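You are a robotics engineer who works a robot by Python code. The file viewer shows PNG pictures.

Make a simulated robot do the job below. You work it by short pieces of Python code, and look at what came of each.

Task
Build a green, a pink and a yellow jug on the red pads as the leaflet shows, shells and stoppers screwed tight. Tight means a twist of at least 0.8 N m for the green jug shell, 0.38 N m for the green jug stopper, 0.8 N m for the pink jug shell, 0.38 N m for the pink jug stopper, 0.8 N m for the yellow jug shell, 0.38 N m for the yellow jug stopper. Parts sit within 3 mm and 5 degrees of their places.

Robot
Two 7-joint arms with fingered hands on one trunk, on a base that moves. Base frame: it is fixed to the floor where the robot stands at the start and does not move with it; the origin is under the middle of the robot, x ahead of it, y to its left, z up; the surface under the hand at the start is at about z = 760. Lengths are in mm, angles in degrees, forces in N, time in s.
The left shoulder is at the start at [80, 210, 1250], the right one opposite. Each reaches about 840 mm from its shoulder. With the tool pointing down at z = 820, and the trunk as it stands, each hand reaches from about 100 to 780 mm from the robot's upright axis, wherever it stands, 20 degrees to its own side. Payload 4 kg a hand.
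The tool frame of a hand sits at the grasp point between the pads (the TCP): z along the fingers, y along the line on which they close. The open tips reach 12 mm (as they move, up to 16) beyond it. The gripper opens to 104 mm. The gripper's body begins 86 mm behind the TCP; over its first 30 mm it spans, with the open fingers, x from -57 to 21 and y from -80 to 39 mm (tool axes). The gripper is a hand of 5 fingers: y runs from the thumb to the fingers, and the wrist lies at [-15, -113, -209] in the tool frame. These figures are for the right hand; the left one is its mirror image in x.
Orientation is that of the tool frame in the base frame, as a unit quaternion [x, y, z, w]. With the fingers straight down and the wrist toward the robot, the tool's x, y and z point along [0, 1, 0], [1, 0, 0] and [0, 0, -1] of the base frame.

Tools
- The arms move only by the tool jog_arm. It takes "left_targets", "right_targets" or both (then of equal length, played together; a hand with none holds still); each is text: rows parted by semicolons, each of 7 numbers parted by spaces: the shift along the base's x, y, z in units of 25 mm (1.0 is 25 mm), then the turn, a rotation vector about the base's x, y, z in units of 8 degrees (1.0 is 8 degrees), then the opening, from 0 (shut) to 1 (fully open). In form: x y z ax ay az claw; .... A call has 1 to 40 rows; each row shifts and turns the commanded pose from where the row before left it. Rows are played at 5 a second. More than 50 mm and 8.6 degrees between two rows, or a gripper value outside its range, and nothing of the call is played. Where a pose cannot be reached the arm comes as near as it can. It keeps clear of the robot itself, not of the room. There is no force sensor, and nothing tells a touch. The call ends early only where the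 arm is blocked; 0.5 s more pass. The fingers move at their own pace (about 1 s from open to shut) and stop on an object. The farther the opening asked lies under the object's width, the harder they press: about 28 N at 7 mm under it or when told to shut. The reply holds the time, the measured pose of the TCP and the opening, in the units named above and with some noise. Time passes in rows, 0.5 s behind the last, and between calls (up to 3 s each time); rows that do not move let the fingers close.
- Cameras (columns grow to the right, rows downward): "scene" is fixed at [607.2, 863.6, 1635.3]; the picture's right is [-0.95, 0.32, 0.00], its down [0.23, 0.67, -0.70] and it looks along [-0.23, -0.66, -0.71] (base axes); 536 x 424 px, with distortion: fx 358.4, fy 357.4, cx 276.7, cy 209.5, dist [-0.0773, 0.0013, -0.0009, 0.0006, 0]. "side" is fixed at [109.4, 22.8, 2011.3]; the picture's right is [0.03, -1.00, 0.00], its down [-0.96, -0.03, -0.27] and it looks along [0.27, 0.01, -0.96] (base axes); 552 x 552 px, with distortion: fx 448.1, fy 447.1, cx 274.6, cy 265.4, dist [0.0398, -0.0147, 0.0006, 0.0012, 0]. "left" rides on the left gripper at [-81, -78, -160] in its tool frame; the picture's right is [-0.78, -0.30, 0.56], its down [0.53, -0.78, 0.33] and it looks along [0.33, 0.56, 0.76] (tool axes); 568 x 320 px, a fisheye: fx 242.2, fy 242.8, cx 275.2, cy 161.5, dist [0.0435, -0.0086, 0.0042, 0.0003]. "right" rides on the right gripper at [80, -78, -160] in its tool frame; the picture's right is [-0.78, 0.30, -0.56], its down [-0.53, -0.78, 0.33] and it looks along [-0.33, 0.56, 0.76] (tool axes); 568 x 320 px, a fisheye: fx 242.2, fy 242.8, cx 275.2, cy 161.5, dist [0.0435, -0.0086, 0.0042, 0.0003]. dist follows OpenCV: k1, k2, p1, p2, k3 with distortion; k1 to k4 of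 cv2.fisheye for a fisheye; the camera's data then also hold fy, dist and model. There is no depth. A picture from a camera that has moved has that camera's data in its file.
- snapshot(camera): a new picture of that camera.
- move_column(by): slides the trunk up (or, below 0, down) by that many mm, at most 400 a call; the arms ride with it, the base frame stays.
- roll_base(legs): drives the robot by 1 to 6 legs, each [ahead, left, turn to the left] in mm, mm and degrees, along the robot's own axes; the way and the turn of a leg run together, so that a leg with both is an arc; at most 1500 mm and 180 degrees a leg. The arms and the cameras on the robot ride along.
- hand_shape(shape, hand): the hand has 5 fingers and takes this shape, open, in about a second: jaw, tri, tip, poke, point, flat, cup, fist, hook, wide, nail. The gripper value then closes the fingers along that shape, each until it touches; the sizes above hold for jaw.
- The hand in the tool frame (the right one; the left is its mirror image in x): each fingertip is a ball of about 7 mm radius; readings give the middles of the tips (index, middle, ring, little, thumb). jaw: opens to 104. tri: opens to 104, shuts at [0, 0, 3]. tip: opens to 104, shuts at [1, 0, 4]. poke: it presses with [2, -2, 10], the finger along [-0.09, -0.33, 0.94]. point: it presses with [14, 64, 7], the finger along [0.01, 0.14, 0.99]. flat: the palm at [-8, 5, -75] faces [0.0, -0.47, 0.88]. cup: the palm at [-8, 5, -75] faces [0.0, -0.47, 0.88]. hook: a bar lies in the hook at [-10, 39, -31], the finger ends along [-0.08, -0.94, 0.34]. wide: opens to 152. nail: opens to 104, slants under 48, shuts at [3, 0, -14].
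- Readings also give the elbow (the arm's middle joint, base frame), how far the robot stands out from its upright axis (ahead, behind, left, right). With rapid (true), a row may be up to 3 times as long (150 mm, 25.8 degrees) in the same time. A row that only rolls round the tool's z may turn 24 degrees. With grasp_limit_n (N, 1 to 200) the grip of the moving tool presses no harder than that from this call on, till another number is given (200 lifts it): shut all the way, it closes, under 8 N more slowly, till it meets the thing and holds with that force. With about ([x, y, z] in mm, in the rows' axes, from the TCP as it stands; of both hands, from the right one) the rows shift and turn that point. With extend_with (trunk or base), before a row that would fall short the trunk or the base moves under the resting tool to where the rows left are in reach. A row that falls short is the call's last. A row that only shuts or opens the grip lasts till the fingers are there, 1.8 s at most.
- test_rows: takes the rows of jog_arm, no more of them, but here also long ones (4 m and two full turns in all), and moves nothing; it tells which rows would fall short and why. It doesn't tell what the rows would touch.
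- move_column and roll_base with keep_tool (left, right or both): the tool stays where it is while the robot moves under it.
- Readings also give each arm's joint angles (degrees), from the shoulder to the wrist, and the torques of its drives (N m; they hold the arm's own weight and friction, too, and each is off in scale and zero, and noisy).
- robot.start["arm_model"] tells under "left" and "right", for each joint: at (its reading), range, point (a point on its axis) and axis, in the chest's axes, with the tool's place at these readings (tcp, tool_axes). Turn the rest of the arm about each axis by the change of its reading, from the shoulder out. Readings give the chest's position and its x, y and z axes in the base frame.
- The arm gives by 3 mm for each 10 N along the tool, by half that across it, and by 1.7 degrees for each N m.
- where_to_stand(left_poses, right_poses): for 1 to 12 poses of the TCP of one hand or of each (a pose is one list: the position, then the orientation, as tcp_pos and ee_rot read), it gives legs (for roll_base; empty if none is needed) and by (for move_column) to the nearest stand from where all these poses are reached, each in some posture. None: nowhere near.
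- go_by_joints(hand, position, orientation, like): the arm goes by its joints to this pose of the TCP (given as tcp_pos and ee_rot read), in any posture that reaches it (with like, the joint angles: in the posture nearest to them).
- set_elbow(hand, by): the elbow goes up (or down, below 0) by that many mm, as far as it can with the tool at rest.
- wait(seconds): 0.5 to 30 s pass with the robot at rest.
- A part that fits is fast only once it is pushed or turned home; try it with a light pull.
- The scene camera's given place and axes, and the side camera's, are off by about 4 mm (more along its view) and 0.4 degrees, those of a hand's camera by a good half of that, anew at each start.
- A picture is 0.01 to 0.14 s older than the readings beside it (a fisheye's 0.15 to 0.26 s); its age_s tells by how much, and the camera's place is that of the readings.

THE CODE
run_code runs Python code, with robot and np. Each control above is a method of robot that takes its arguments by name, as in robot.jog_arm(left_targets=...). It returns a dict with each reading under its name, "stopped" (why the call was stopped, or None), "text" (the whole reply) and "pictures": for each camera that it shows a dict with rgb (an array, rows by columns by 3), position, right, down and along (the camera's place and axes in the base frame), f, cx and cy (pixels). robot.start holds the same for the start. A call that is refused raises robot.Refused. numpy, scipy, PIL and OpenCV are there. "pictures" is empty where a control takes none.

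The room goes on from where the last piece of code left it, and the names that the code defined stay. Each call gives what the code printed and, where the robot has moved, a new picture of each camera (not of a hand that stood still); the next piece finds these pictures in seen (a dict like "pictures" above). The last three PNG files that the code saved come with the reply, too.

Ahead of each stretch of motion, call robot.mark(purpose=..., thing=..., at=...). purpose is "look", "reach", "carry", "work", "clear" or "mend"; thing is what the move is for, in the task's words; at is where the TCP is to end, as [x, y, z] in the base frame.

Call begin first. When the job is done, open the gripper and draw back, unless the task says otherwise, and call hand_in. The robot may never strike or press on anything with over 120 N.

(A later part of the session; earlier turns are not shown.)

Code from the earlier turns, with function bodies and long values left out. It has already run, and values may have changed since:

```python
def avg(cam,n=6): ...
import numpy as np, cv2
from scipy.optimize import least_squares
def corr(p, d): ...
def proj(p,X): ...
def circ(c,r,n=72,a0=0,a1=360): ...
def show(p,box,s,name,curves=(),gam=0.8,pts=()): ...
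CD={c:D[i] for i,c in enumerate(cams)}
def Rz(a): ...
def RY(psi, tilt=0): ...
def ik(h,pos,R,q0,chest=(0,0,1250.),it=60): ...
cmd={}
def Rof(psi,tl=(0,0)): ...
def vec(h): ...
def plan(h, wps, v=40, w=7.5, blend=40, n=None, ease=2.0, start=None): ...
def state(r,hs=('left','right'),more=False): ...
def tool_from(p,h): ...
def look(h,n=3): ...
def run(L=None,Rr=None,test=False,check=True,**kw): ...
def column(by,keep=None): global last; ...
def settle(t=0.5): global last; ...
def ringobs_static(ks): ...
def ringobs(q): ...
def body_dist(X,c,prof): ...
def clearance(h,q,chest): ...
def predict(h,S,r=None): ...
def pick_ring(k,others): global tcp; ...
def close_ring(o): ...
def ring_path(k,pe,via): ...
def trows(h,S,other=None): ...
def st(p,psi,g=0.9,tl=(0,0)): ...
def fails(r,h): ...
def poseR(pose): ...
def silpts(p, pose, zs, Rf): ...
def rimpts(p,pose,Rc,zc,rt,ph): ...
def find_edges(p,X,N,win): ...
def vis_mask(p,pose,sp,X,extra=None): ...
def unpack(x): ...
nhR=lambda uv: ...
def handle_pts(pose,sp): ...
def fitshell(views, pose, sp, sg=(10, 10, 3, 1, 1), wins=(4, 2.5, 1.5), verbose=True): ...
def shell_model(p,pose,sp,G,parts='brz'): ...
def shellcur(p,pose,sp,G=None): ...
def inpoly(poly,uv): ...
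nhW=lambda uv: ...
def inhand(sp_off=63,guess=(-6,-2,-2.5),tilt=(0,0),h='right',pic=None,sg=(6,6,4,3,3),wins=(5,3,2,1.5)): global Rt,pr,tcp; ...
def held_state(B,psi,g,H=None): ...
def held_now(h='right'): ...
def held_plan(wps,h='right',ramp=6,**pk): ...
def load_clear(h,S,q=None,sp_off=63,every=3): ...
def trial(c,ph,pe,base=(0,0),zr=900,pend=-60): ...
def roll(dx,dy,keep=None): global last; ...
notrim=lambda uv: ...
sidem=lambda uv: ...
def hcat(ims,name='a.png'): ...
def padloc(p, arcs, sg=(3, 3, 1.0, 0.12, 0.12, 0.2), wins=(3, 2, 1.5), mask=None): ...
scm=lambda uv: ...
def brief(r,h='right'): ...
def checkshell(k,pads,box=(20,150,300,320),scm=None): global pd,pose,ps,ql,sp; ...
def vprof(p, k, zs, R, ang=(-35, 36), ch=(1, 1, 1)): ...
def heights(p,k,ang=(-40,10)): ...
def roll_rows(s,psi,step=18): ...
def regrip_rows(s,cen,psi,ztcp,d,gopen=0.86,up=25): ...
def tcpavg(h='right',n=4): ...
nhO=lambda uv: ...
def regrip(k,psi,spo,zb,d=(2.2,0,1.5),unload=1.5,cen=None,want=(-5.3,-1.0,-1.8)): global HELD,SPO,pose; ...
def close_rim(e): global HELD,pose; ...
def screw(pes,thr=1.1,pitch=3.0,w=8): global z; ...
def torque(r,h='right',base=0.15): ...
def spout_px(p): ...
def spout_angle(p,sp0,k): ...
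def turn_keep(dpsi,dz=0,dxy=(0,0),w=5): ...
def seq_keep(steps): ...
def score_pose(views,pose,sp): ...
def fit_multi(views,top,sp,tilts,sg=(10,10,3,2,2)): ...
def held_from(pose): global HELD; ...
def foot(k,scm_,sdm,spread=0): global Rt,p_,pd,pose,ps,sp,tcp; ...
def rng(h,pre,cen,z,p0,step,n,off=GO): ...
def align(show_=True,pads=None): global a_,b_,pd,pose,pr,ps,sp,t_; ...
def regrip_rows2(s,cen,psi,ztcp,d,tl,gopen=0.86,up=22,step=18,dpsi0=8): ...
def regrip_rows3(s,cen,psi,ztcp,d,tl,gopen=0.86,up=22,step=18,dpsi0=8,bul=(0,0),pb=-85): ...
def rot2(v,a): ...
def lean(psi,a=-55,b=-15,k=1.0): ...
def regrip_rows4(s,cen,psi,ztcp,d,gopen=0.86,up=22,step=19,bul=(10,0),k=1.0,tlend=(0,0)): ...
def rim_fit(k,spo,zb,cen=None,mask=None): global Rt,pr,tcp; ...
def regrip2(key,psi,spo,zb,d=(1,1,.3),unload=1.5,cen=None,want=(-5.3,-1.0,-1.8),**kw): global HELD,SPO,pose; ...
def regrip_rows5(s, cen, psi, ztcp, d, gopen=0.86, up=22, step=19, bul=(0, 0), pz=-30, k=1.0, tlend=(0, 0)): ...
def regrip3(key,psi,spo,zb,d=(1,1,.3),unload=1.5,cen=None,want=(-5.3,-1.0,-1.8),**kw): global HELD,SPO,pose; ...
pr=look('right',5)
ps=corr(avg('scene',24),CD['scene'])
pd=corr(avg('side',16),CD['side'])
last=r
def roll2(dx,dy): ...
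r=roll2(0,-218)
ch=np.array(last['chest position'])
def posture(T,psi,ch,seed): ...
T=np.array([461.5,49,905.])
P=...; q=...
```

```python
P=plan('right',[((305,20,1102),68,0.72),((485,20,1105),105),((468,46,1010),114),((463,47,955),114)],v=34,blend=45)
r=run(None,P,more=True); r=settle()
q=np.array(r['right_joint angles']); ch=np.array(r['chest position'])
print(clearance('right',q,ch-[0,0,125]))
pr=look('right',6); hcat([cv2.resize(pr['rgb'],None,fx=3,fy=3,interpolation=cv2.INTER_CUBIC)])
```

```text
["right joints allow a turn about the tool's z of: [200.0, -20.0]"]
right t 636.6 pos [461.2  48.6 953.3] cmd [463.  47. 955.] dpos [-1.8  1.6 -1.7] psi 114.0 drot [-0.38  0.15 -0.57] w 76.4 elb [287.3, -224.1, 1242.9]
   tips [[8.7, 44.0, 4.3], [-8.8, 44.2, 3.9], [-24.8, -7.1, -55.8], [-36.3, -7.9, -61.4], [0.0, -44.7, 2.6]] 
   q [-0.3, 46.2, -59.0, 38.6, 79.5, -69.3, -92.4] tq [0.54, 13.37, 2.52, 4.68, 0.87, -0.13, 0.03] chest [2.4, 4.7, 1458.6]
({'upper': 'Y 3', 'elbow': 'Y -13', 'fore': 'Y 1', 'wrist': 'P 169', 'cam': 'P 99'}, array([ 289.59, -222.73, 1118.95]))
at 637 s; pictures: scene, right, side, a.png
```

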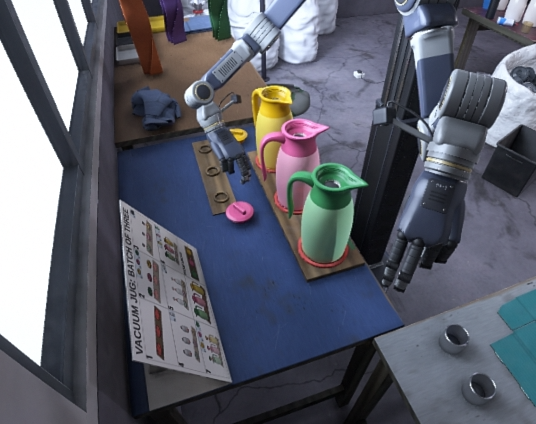

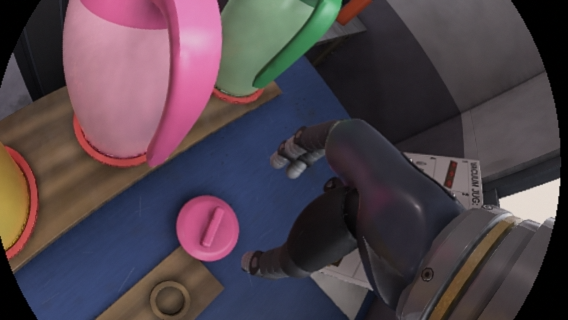

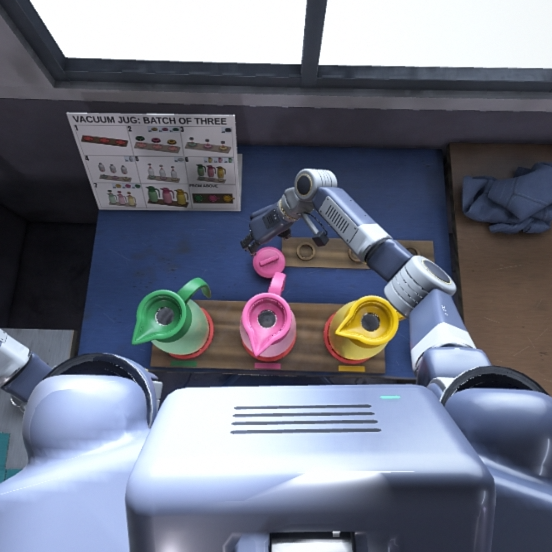

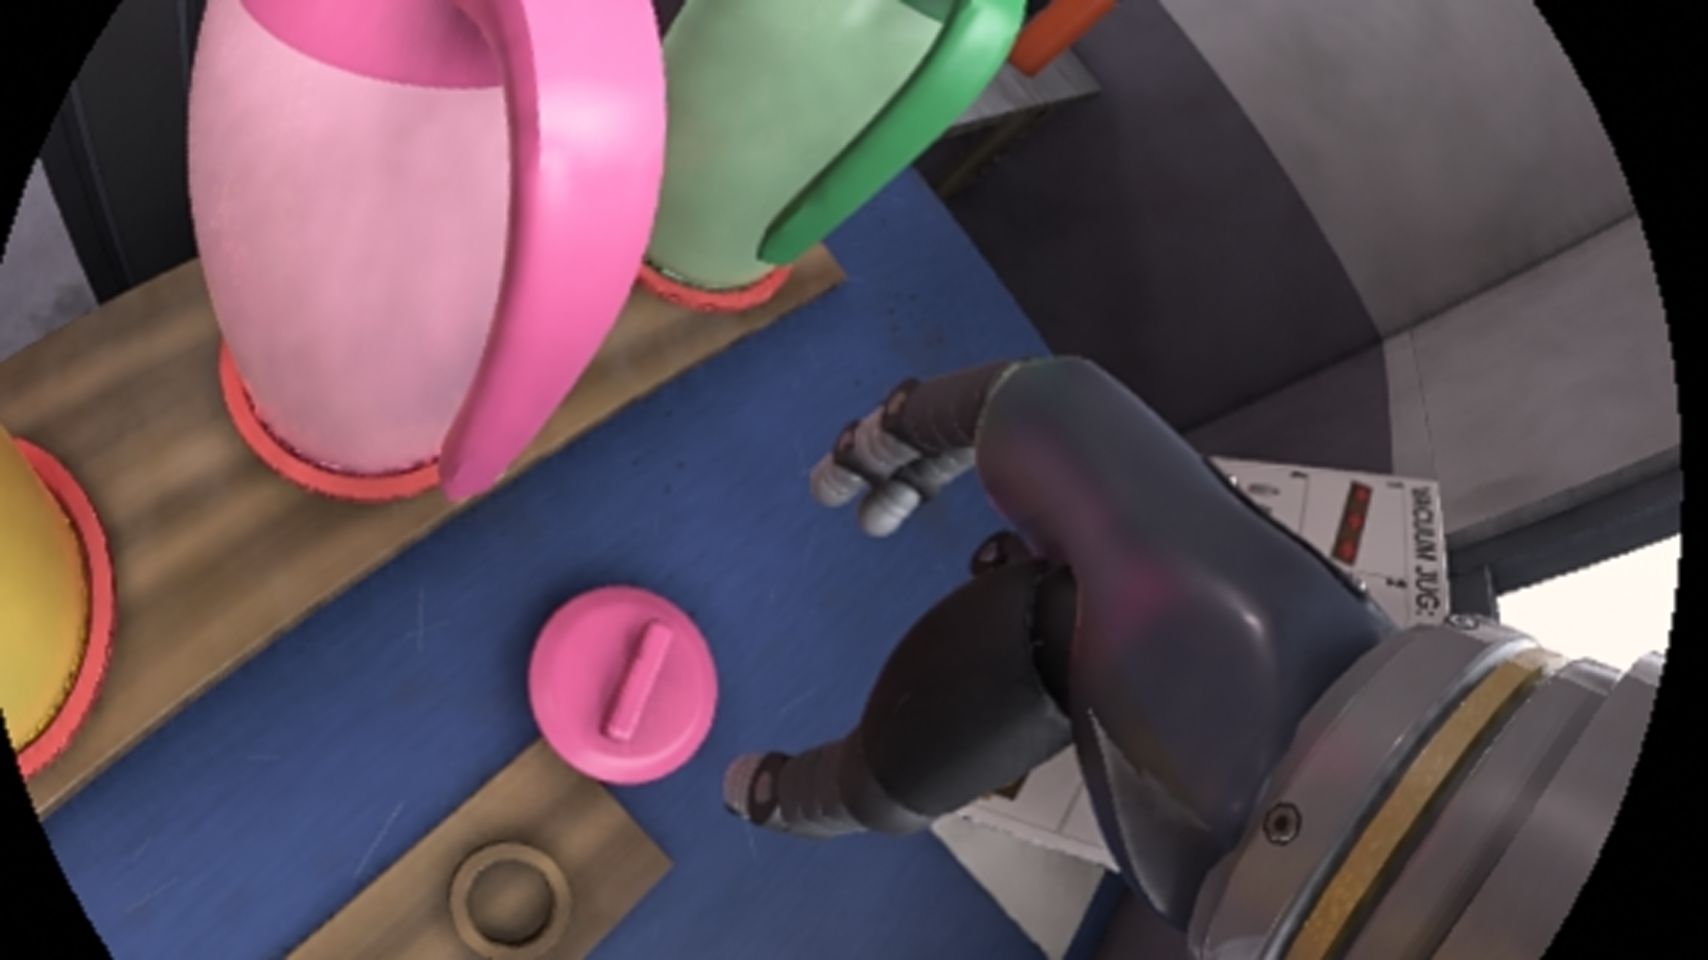

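```python
r=robot.set_elbow(hand='right',by=120); last=r; print(r['stopped']); state(r,['right'],True)
q=np.array(r['right_joint angles']); ch=np.array(r['chest position'])
print(clearance('right',q,ch-[0,0,125]))
```

```text
None
right t 639.2 pos [461.3  48.8 953.4] cmd [463.  47. 955.] dpos [-1.7  1.8 -1.6] psi 114.0 drot [-0.41  0.26 -0.46] w 76.4 elb [365.0, -211.9, 1363.2]
   tips [[8.7, 44.0, 4.3], [-8.8, 44.2, 3.9], [-24.8, -7.1, -55.8], [-36.3, -7.9, -61.4], [0.0, -44.7, 2.6]] 
   q [-2.2, 68.7, -128.4, 38.2, 156.4, -49.2, -105.0] tq [0.12, 14.52, 2.82, -0.64, 0.81, -0.17, -0.06] chest [2.5, 5.0, 1459.2]
({'upper': 'Y 129', 'elbow': 'Y 113', 'fore': 'Y 105', 'wrist': 'P 168', 'cam': 'P 99'}, array([ 364.31, -211.41, 1237.32]))
at 639 s; pictures: scene, side
```

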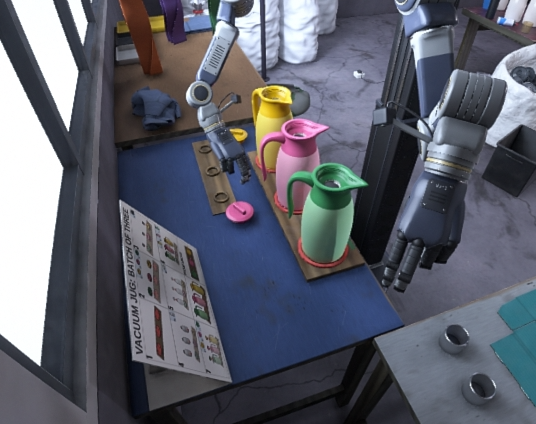

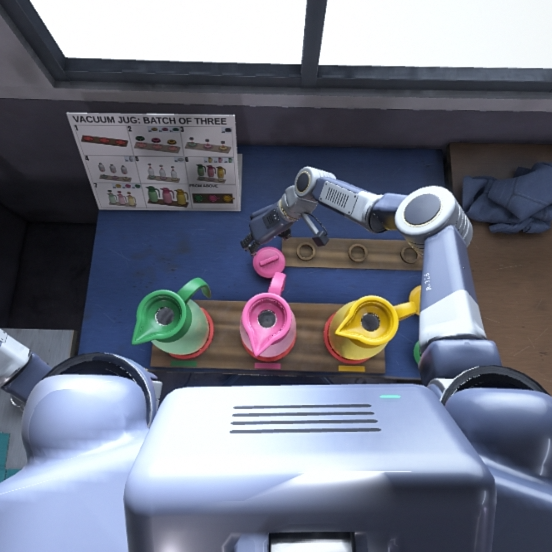

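```python
P1=look('right',8)
def capfit(views,x0,R=47.0,fitR=False,sg=(10,10,10,.01,.01),wins=(4,2,1.5),verbose=True,step=5):
    # x: centre xyz of the cap's edge, tilt x,y ; views: (pic,mask or None)
    ph=np.radians(np.arange(0,360,step)); N0=np.c_[np.cos(ph),np.sin(ph),0*ph]; x=np.r_[x0,R]; x00=x.copy(); sgs=np.r_[sg,3 if fitR else .001]
    def model(x): Rm=poseR(x); N=N0@Rm.T; return x[:3]+N*x[5],N
    for win in wins:
        Es=[]
        for v,mk in views:
            X,N=model(x); e,n,good=find_edges(v,X,N,win)
            if mk is not None: uv=np.round(proj(v,X)).astype(int); good&=mk[np.clip(uv[:,1],0,mk.shape[0]-1),np.clip(uv[:,0],0,mk.shape[1]-1)]>0
            Es.append((e,n,good))
        f=lambda x: np.r_[np.concatenate([((proj(v,model(x)[0])-e)*n).sum(1)[g]/.3 for (v,mk),(e,n,g) in zip(views,Es)]),(x-x00)/sgs]
        s=least_squares(f,x,loss='cauchy'); x=s.x
    if verbose: print('cap',x.round(2),'sd',np.sqrt(np.diag(np.linalg.inv(s.jac.T@s.jac))).round(2),'n',[int(E[2].sum()) for E in Es],'med %.2f'%np.median(abs(s.fun[:-6])))
    return x,model(x)[0]
x1,C=capfit([(P1,None)],(461.5,49,785,0,0),sg=(10,10,.01,.01,.01),fitR=True)
tcp,Rt=tool_from(corr(P1,-CD['right']),'right')[:2]; print(tcp,Rt.T@(x1[:3]-tcp))
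if np.hypot(*(x1[:2]-tcp[:2]))<8:
    r=column(-122); r=settle(); P2=look('right',8)
    hcat([show(P1,(165,185,255,275),8,None,[C],0.8),show(P2,(170,150,330,310),5,None,[C],0.8)])
```

```text
cap [463.61  52.91 785.    -0.    -0.    46.59] sd [0.08 0.09 0.01 0.01 0.01 0.06] n [72] med 0.19
[462.24  48.   954.34] [ -4.18   5.28 169.28]
left t 641.3 pos [ 331.7  619.9 1080.5] cmd [ 325.69  617.61 1077.  ] dpos [6.01 2.29 3.5 ] psi 45.2 drot [-0.23  0.34 -0.38] w 81.6 elb [84.3, 386.6, 1089.8]
right t 641.3 pos [463.1  48.4 832.3] cmd [463.  47. 833.] dpos [ 0.1  1.4 -0.7] psi 114.0 drot [-0.41  0.26 -0.57] w 76.4 elb [366.9, -213.0, 1239.0]
chest [1.6, 5.1, 1337.4] [-712.0, 128.0]
at 642 s; pictures: scene, right, left, side, a.png
```

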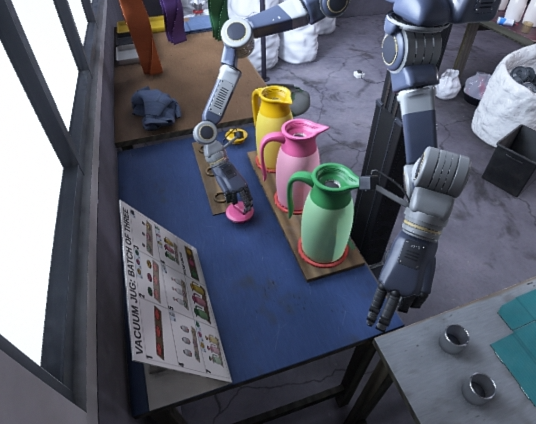

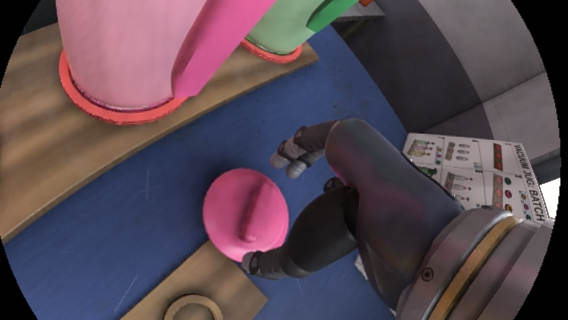

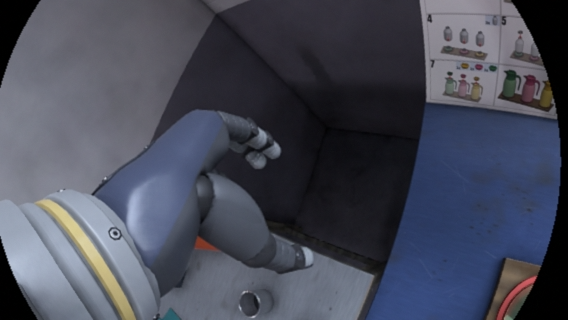

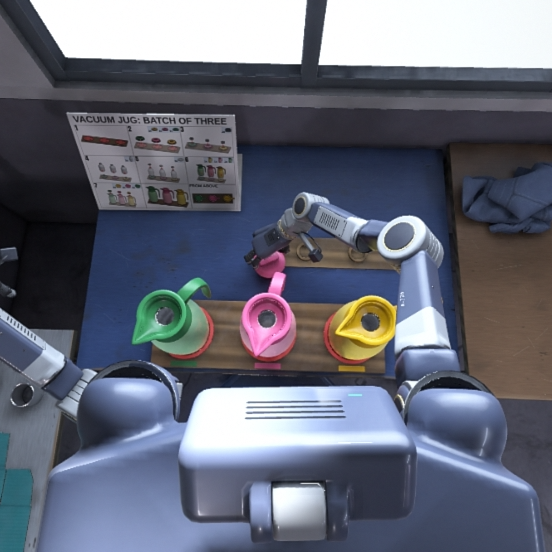

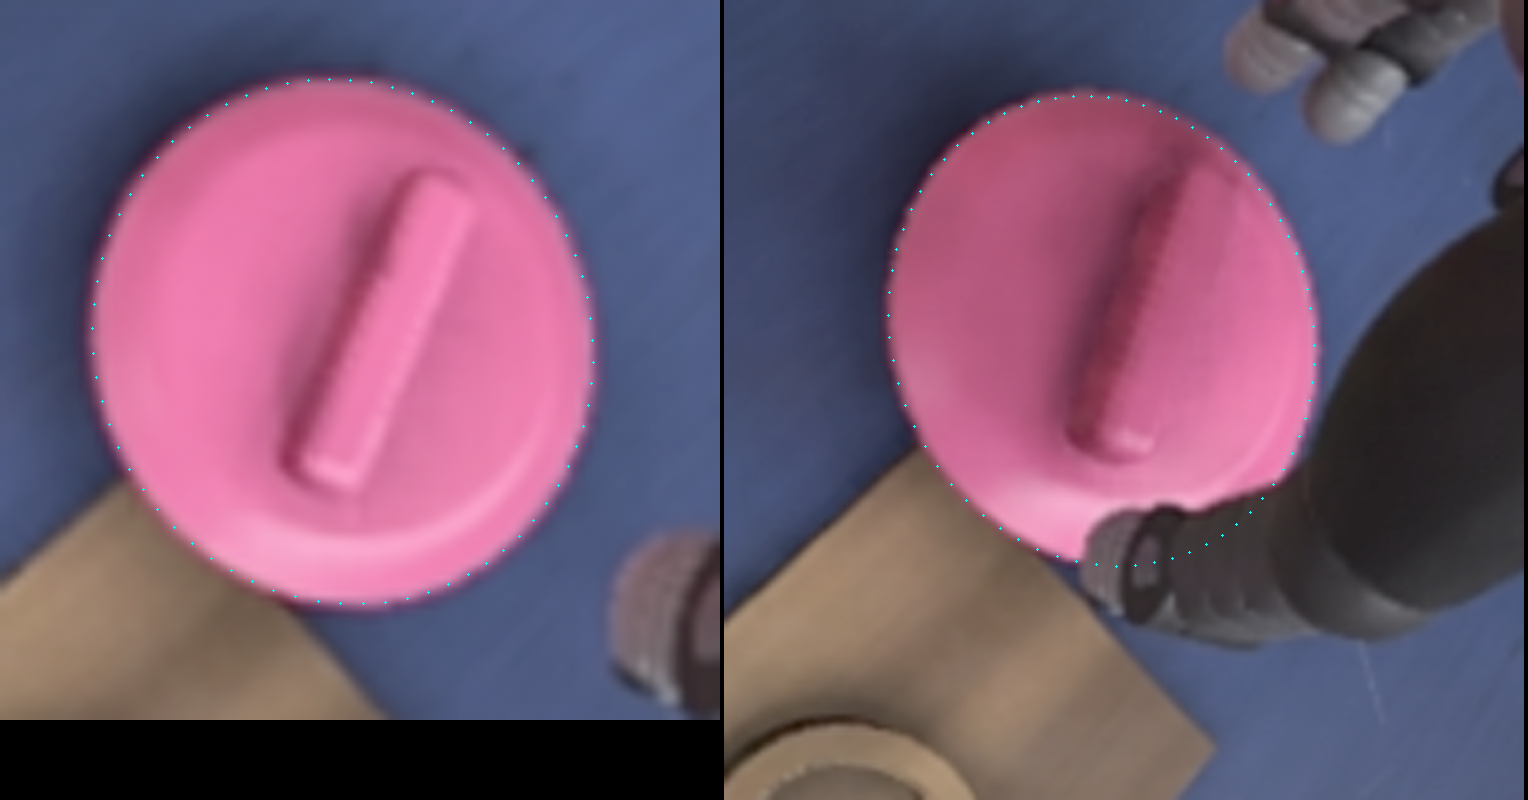

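```python
nhT=np.ones((320,568),np.uint8); cv2.fillPoly(nhT,[np.array([(236,246),(284,240),(300,200),(330,175),(268,182),(265,140),(330,110),(568,110),(568,320),(300,320),(236,285)],np.int32)],0)
x2,C=capfit([(P1,None),(P2,nhT)],x1[:5],sg=(10,10,10,.01,.01),fitR=True)
def tabbox(c,ang,z,L=56,W=12,n=24):
    u=np.array([np.cos(np.radians(ang)),np.sin(np.radians(ang)),0]); v=np.array([-u[1],u[0],0]); t=np.linspace(-.5,.5,n)[:,None]; t2=np.linspace(-.5,.5,6)[:,None]; c=np.array([c[0],c[1],z])
    return np.r_[c+t*L*u+W/2*v,c+t*L*u-W/2*v,c+t2*W*v+L/2*u,c+t2*W*v-L/2*u]
def enh(im): 
    g=im.astype(np.float32); m=cv2.GaussianBlur(g,(0,0),25); return np.clip(128+(g-m)*3.5,0,255).astype(np.uint8)
def ov(p,box,s,curves):
    im=enh(show(p,box,s,None,[],1.0)); cols=[(0,255,255),(255,255,0),(0,255,0),(255,0,0),(255,255,255),(0,0,255)]
    for i,Cv in enumerate(curves):
        for u,v in proj(p,Cv): cv2.circle(im,(int(round((u-box[0]+.5)*s-.5)),int(round((v-box[1]+.5)*s-.5))),1,cols[i%6],-1)
    return im
cur=[C,tabbox(x2,114,802),tabbox(x2,114,791),circ((x2[0],x2[1],791),37)]
hcat([ov(P1,(170,190,245,268),10,cur),ov(P2,(198,162,295,270),8,cur)])
```

```text
cap [462.93  51.83 788.48  -0.    -0.    46.18] sd [0.12 0.25 0.57 0.01 0.01 0.12] n [72, 54] med 0.44
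at 642 s; pictures: a.png
```

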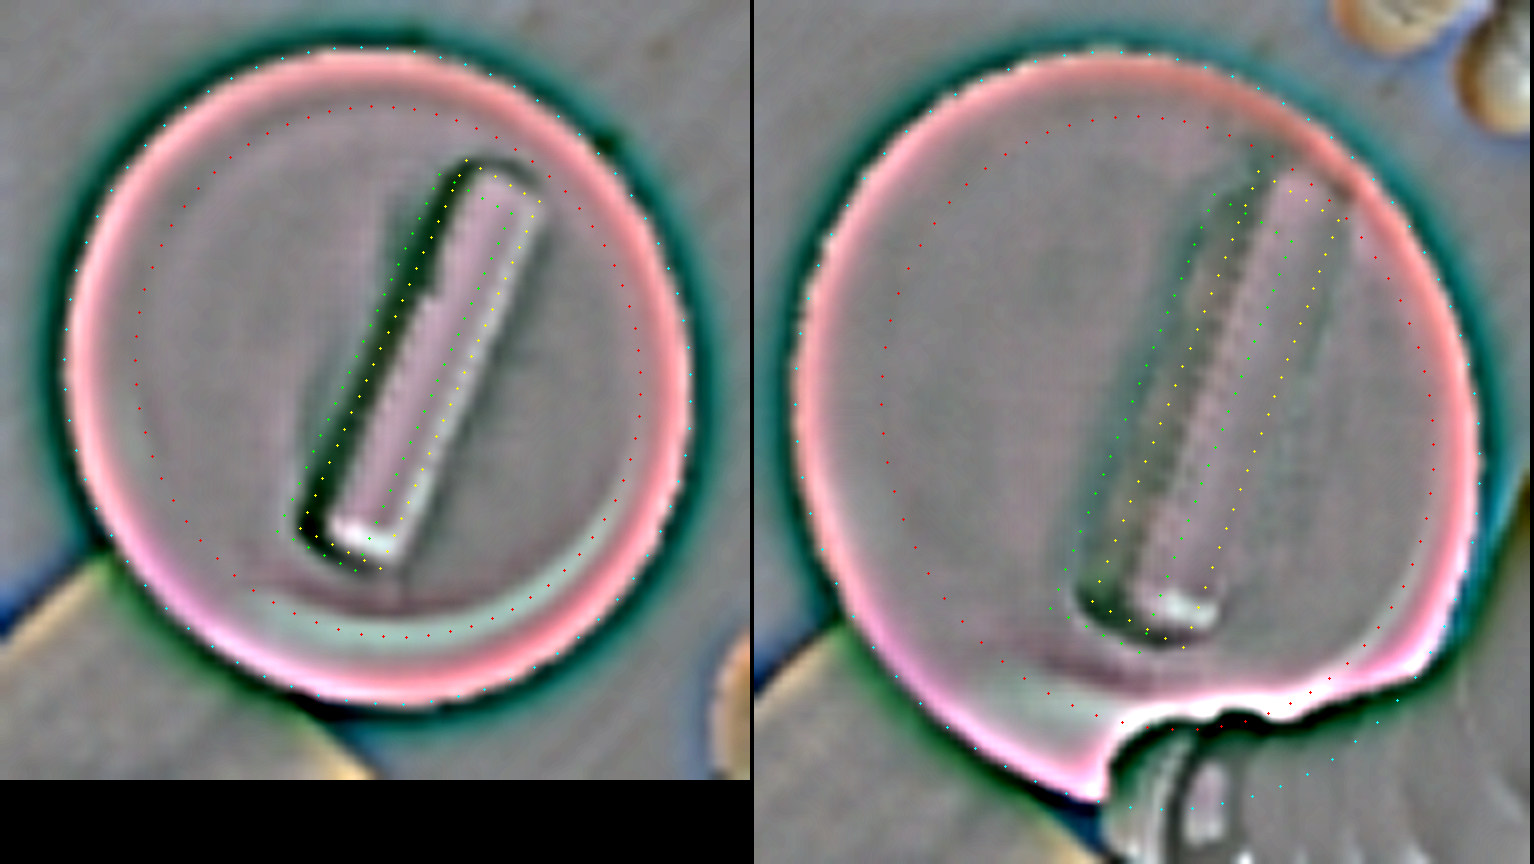

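```python
tcp,Rt=tool_from(corr(P2,-CD['right']),'right')[:2]; print('tcp',tcp,'cmd',cmd['right']['p'])
for R_ in (46.0,46.5,47.0):
    xa,C=capfit([(P2,nhT)],x2[:5],R=R_,sg=(10,10,10,.01,.01),verbose=False); xb,C1=capfit([(P1,None)],x2[:5],R=R_,sg=(10,10,10,.01,.01),verbose=False)
    print(R_,'P2',xa[:3].round(1),'tool',(Rt.T@(xa[:3]-tcp)).round(1),'P1',xb[:3].round(1))
xa,C=capfit([(P2,nhT)],x2[:5],R=46.5,sg=(10,10,10,.01,.01)); xb,C1=capfit([(P1,None)],x2[:5],R=46.5,sg=(10,10,10,.01,.01))
ims=[]
for p,x,box,s_ in ((P1,xb,(185,198,235,255),12),(P2,xa,(225,172,280,252),10)):
    ims.append(ov(p,box,s_,[tabbox(x,113,x[2]+16.5),tabbox(x,113,x[2]+6.5)]))
hcat(ims)
xs,Cs=capfit([(ps,None),(pd,None)],(461.5,49,785,0,0),R=46.5,sg=(10,10,10,.01,.01),wins=(2,1.5))
hcat([ov(ps,(220,195,260,230),18,[Cs,tabbox(xs,113,xs[2]+16.5),tabbox(xs,113,xs[2]+6.5)])],'b.png')
```

```text
tcp [461.65  47.86 831.93] cmd [463.  47. 833.]
46.0 P2 [462.6  51.5 789.3] tool [-2.6  3.2 42.6] P1 [463.1  51.6 789.2]
46.5 P2 [463.   52.6 787.1] tool [-3.4  4.  44.8] P1 [463.5  52.7 785.6]
47.0 P2 [463.5  53.7 784.9] tool [-4.3  4.9 47. ] P1 [464.   53.8 782.1]
cap [463.02  52.59 787.11   0.    -0.    46.5 ] sd [0.08 0.19 0.29 0.01 0.01 0.  ] n [54] med 0.35
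cap [463.53  52.71 785.64  -0.    -0.    46.5 ] sd [0.09 0.15 0.41 0.01 0.01 0.  ] n [72] med 0.19
cap [462.06  48.63 789.41   0.     0.    46.5 ] sd [0.22 0.23 0.42 0.01 0.01 0.  ] n [72, 68] med 0.79
at 642 s; pictures: a.png, b.png
```

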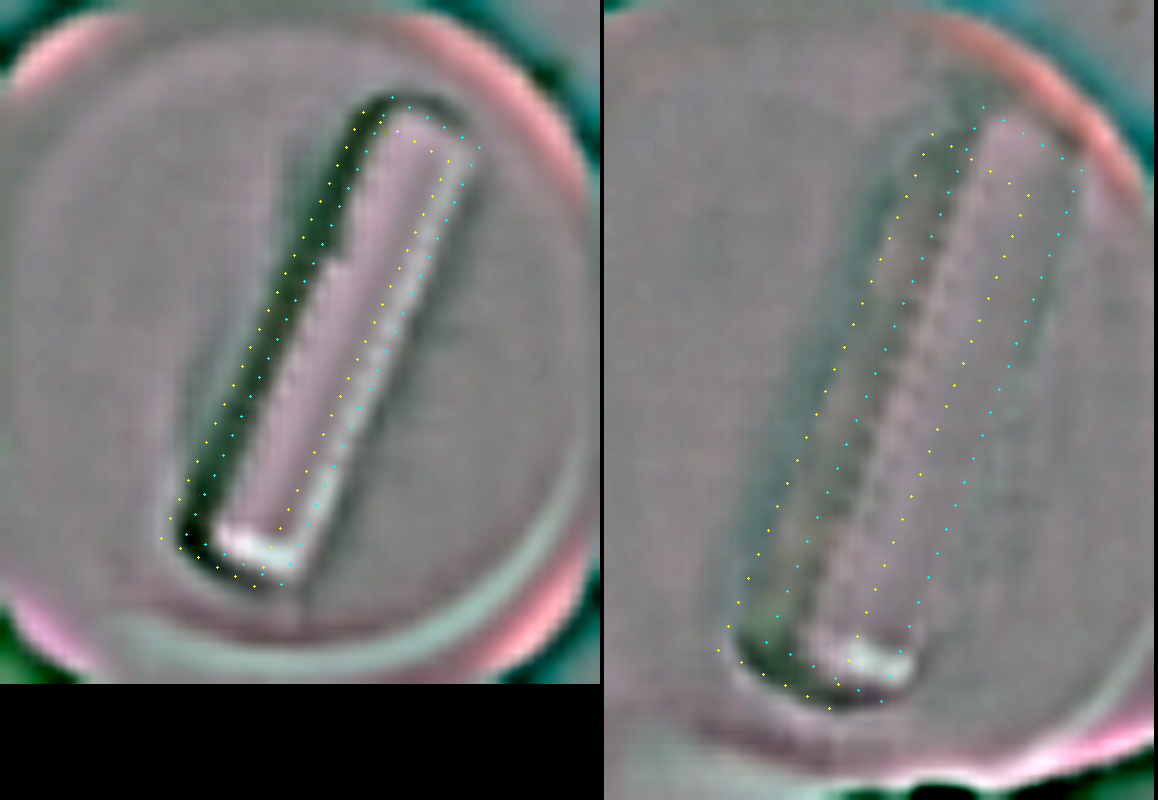

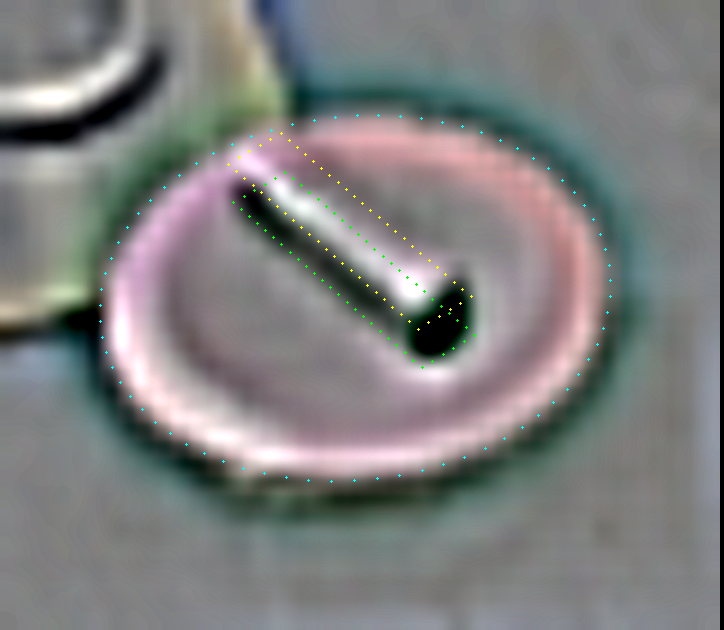

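```python
RC=46.05
def capin(guess,pic=None,sg=(5,5,5,.01,.01),tilt=(0,0),mask=None,wins=(4,2,1.5)):
    global pr,tcp,Rt,Cc
    pr=pic or look('right',6); tcp,Rt=tool_from(corr(pr,-CD['right']),'right')[:2]
    x,Cc=capfit([(pr,nhT if mask is None else mask)],np.r_[tcp+Rt@np.array(guess,float),tilt],R=RC,sg=sg,wins=wins)
    t=Rt.T@(x[:3]-tcp); print('cap in tool',t.round(1),'tcp-cmd',(tcp-cmd['right']['p']).round(1)); return x,t
s=vec('right'); T=s[:3]+RY(114)@np.array([-2.7,3.2,26.0])
P=plan('right',[((T[0],T[1],T[2]+12),114,0.63),(T,)],v=7,blend=4,ease=1)
r=run(None,P,more=True); r=settle(); state(r,['right'],True)
x,t_=capin((0,0,16.6))
hcat([ov(pr,(205,145,330,285),7,[Cc,tabbox(x,113.5,x[2]+16.5),tabbox(x,113.5,x[2]+6.5)]),show(pr,(205,145,330,285),7,None,[],0.8)])
```

```text
["right joints allow a turn about the tool's z of: [50.0, -10.0]"]
right t 643.2 pos [462.6  52.9 805. ] cmd [464.17  51.02 807.  ] dpos [-1.57  1.88 -2.  ] psi 114.0 drot [-0.3   0.29 -0.46] w 65.7 elb [347.7, -201.5, 1204.3]
   tips [[8.4, 39.9, 3.9], [-9.7, 40.0, 3.8], [-24.6, -7.1, -55.4], [-35.8, -7.6, -61.7], [0.3, -41.5, 2.7]] 
   q [-4.5, 62.0, -118.8, 29.7, 147.2, -52.4, -105.4] tq [0.77, 15.23, 2.07, 0.32, 0.63, -0.16, -0.04] chest [1.6, 5.2, 1337.5]
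right t 643.7 pos [462.9  52.4 805.1] cmd [464.17  51.02 807.  ] dpos [-1.27  1.38 -1.9 ] psi 114.0 drot [-0.41  0.26 -0.57] w 65.7 elb [349.7, -206.0, 1201.6]
   tips [[8.4, 39.9, 3.9], [-9.7, 40.0, 3.8], [-24.6, -7.1, -55.4], [-35.8, -7.6, -61.7], [0.3, -41.5, 2.7]] 
   q [-4.4, 62.1, -118.9, 29.8, 147.1, -52.4, -105.4] tq [0.59, 14.93, 2.4, 0.02, 0.76, -0.2, -0.05] chest [1.6, 5.3, 1337.5]
cap [463.49  51.55 789.53   0.    -0.    46.05] sd [0.1  0.37 0.62 0.01 0.01 0.  ] n [35] med 0.59
cap in tool [-0.8  1.5 15.4] tcp-cmd [-0.8 -1.  -2. ]
at 644 s; pictures: scene, right, side, a.png
```

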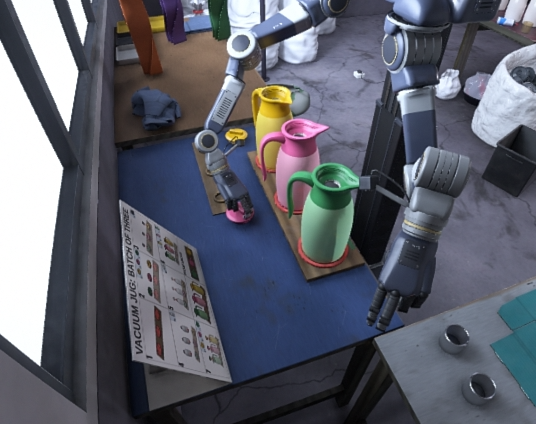

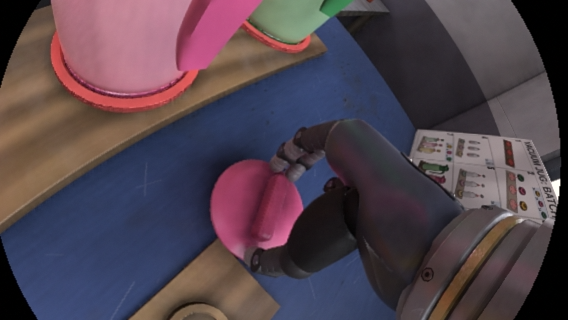

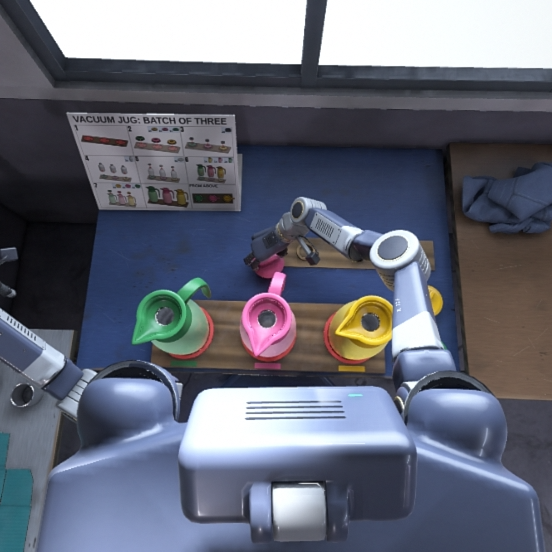

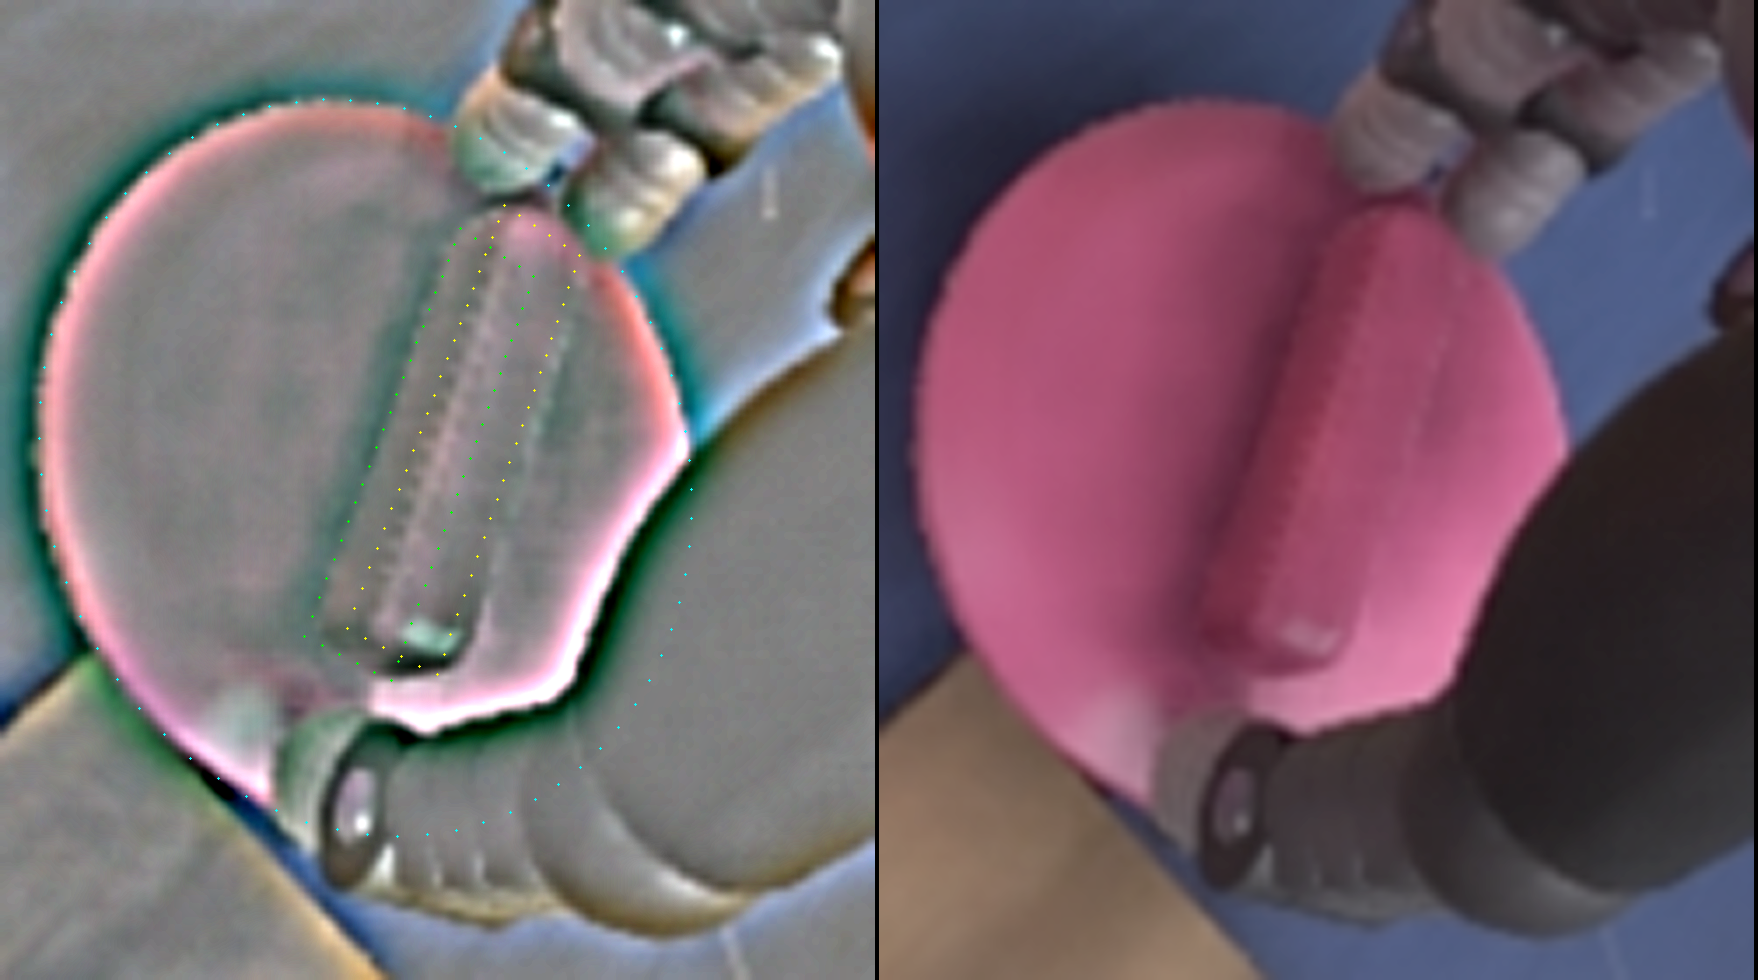

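```python
s=vec('right'); s[:3]+=RY(114)@np.array([-1.2,0.3,0]); s[4]=0.58; s2=s.copy(); s2[4]=0.42
r=run(None,np.array([s,s2]),more=True); r=settle(); state(r,['right'],True)
x,t_=capin((0,1,16))
hcat([show(pr,(205,145,330,285),7,None,[Cc,tabbox(x,113.5,x[2]+16.5)],0.8)])
```

```text
["right joints allow a turn about the tool's z of: [50.0, -10.0]"]
right t 644.6 pos [465.5  54.2 804.9] cmd [465.14  51.78 807.  ] dpos [ 0.36  2.42 -2.1 ] psi 114.0 drot [-0.41  0.26 -0.57] w 60.0 elb [347.5, -201.6, 1203.1]
   tips [[7.4, 37.2, 4.2], [-9.1, 37.7, 4.0], [-25.4, -5.7, -57.9], [-36.0, -8.6, -64.2], [0.4, -36.4, 2.8]] 
   q [-4.8, 62.0, -118.6, 29.1, 147.2, -52.7, -105.5] tq [0.14, 13.64, 2.0, 0.53, 0.52, -0.05, 0.0] chest [1.2, 5.1, 1337.5]
right t 645.1 pos [465.6  54.2 805. ] cmd [465.14  51.78 807.  ] dpos [ 0.46  2.42 -2.  ] psi 114.0 drot [-0.38  0.15 -0.68] w 59.8 elb [347.5, -201.6, 1203.1]
   tips [[7.4, 37.2, 4.2], [-9.1, 37.7, 4.0], [-25.4, -5.7, -57.9], [-35.9, -7.0, -64.5], [0.4, -36.4, 2.8]] 
   q [-4.8, 62.0, -118.6, 29.1, 147.2, -52.7, -105.5] tq [0.02, 13.0, 2.04, 0.26, 0.54, -0.09, -0.04] chest [1.2, 5.1, 1337.5]
cap [463.34  51.32 788.52   0.    -0.    46.05] sd [0.08 0.31 0.65 0.01 0.01 0.  ] n [37] med 0.56
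cap in tool [ 0.   0.6 16.8] tcp-cmd [-1.5 -0.9 -1.6]
at 645 s; pictures: scene, right, side, a.png
```

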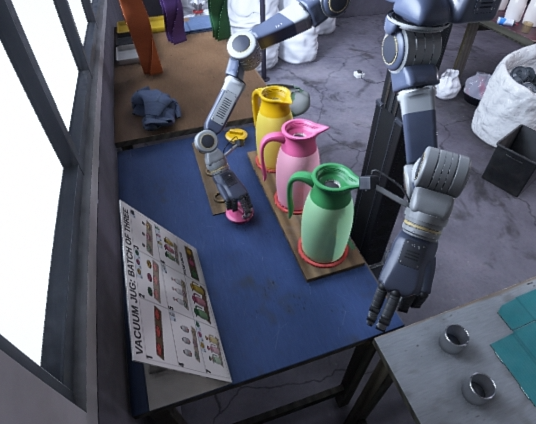

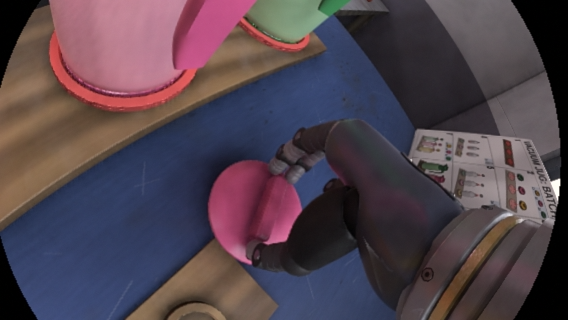

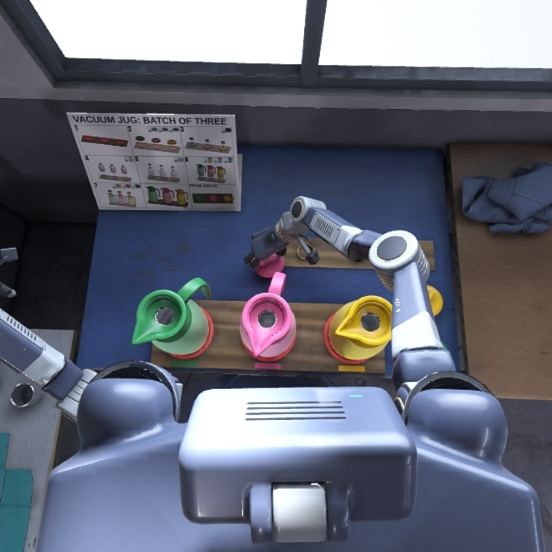

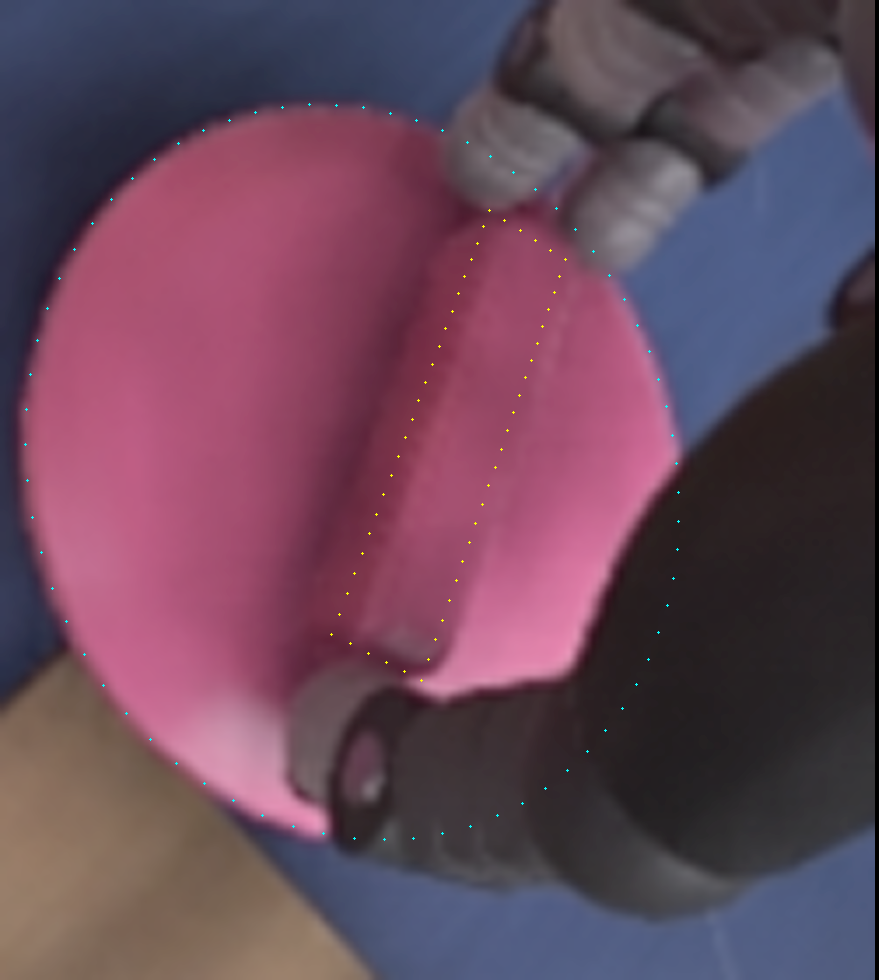

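```python
robot.mark(purpose='carry',thing='pink jug stopper',at=[263,44,1085])
s=vec('right'); P=plan('right',[((s[0],s[1],s[2]+12),)],v=6,ease=1)
r=run(None,P,quiet=True); r=settle(); state(r,['right'],True)
x,t_=capin((0,0.6,16.8),sg=(5,5,5,2,2))
hcat([show(pr,(205,145,330,285),7,None,[Cc,tabbox(x,113.5,x[2]+16.5)],0.8)])
```

```text
["right joints allow a turn about the tool's z of: [50.0, -20.0]"]
right t 646.9 pos [464.7  53.2 818.5] cmd [465.14  51.78 819.  ] dpos [-0.44  1.42 -0.5 ] psi 114.0 drot [-0.54  0.35 -0.57] w 48.1 elb [345.1, -216.7, 1200.9]
   tips [[9.1, 37.3, 4.1], [-9.1, 26.6, 2.8], [-25.2, -6.0, -61.4], [-37.8, -7.6, -66.7], [-1.3, -29.8, 3.1]] 
   q [-2.0, 61.4, -111.1, 32.4, 136.3, -53.6, -101.4] tq [0.62, 14.24, 2.84, 0.87, 0.86, -0.22, -0.04] chest [2.1, 5.3, 1337.6]
cap [461.37  56.11 796.98   0.48   2.    46.05] sd [0.08 0.59 1.15 0.84 0.53 0.  ] n [37] med 0.38
cap in tool [ 1.   4.9 20.3] tcp-cmd [-0.9  0.3 -1.7]
at 647 s; pictures: scene, right, side, a.png
```

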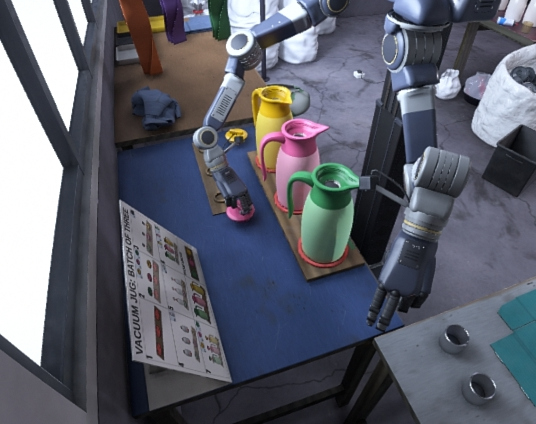

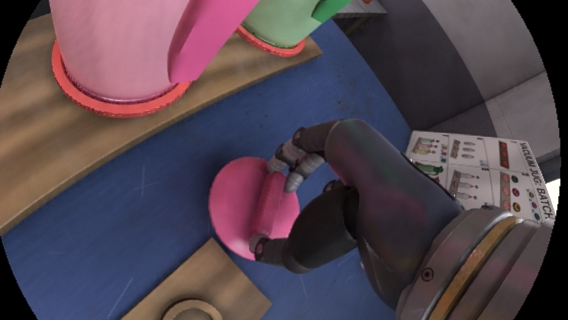

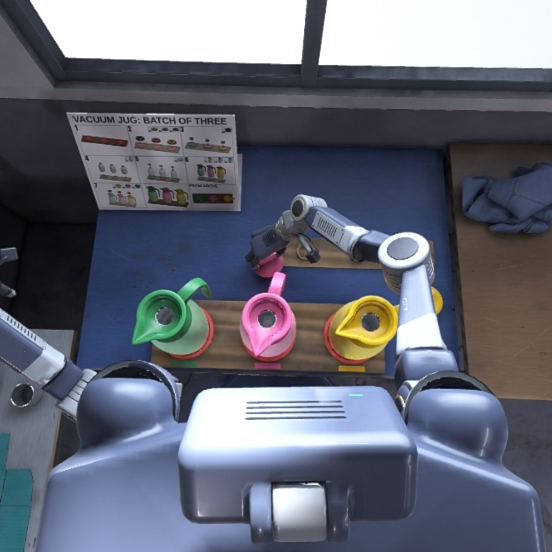

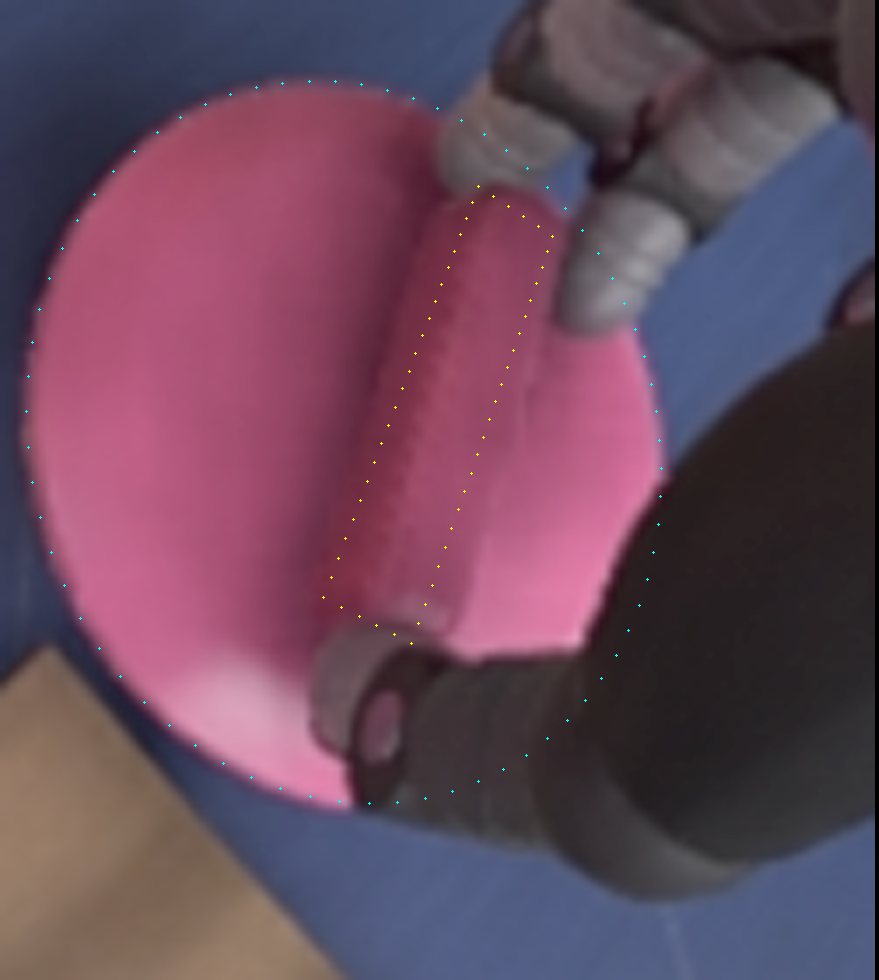

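```python
nhS=np.ones((320,568),np.uint8); cv2.fillPoly(nhS,[np.array([(243,232),(284,232),(296,200),(280,195),(262,170),(265,140),(330,110),(568,110),(568,320),(300,320),(243,285)],np.int32)],0)
for z0,tl in ((17,(0,0)),(20,(0,2)),(15,(0,-2))):
    x,t_=capin((1,3,z0),pic=pr,sg=(5,5,5,5,5),tilt=tl,mask=nhS)
x,t_=capin((1,3,17),pic=pr,sg=(5,5,5,.01,.01),mask=nhS)
ps=corr(avg('scene',12),CD['scene']); pd=corr(avg('side',8),CD['side'])
xs=x.copy(); xs[:2]+=[-0.5,-2.8]
Cs=circ(tuple(xs[:3]),RC)
hcat([ov(pr,(205,145,330,285),6,[Cc,tabbox(x,113.5,x[2]+16.5),tabbox(x,113.5,x[2]+6.5)]),show(ps,(218,188,262,230),20,None,[Cs,circ((xs[0],xs[1],xs[2]-28),36)],0.8)])
```

```text
cap [461.34  56.26 796.39   0.24   2.31  46.05] sd [0.16 0.68 2.42 0.92 2.21 0.  ] n [33] med 0.36
cap in tool [ 0.9  5.1 20.9] tcp-cmd [-0.9  0.3 -1.7]
cap [461.29  56.61 795.47   0.43   2.92  46.05] sd [0.16 0.58 2.12 0.95 2.02 0.  ] n [33] med 0.43
cap in tool [ 0.8  5.4 21.8] tcp-cmd [-0.9  0.3 -1.7]
cap [461.33  56.37 796.11   0.25   2.38  46.05] sd [0.17 0.69 2.49 0.92 2.31 0.  ] n [33] med 0.39
cap in tool [ 0.9  5.2 21.2] tcp-cmd [-0.9  0.3 -1.7]
cap [461.44  55.32 799.41   0.     0.    46.05] sd [0.08 0.29 0.74 0.01 0.01 0.  ] n [33] med 0.43
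cap in tool [ 1.2  4.2 17.9] tcp-cmd [-0.9  0.3 -1.7]
at 647 s; pictures: a.png
```

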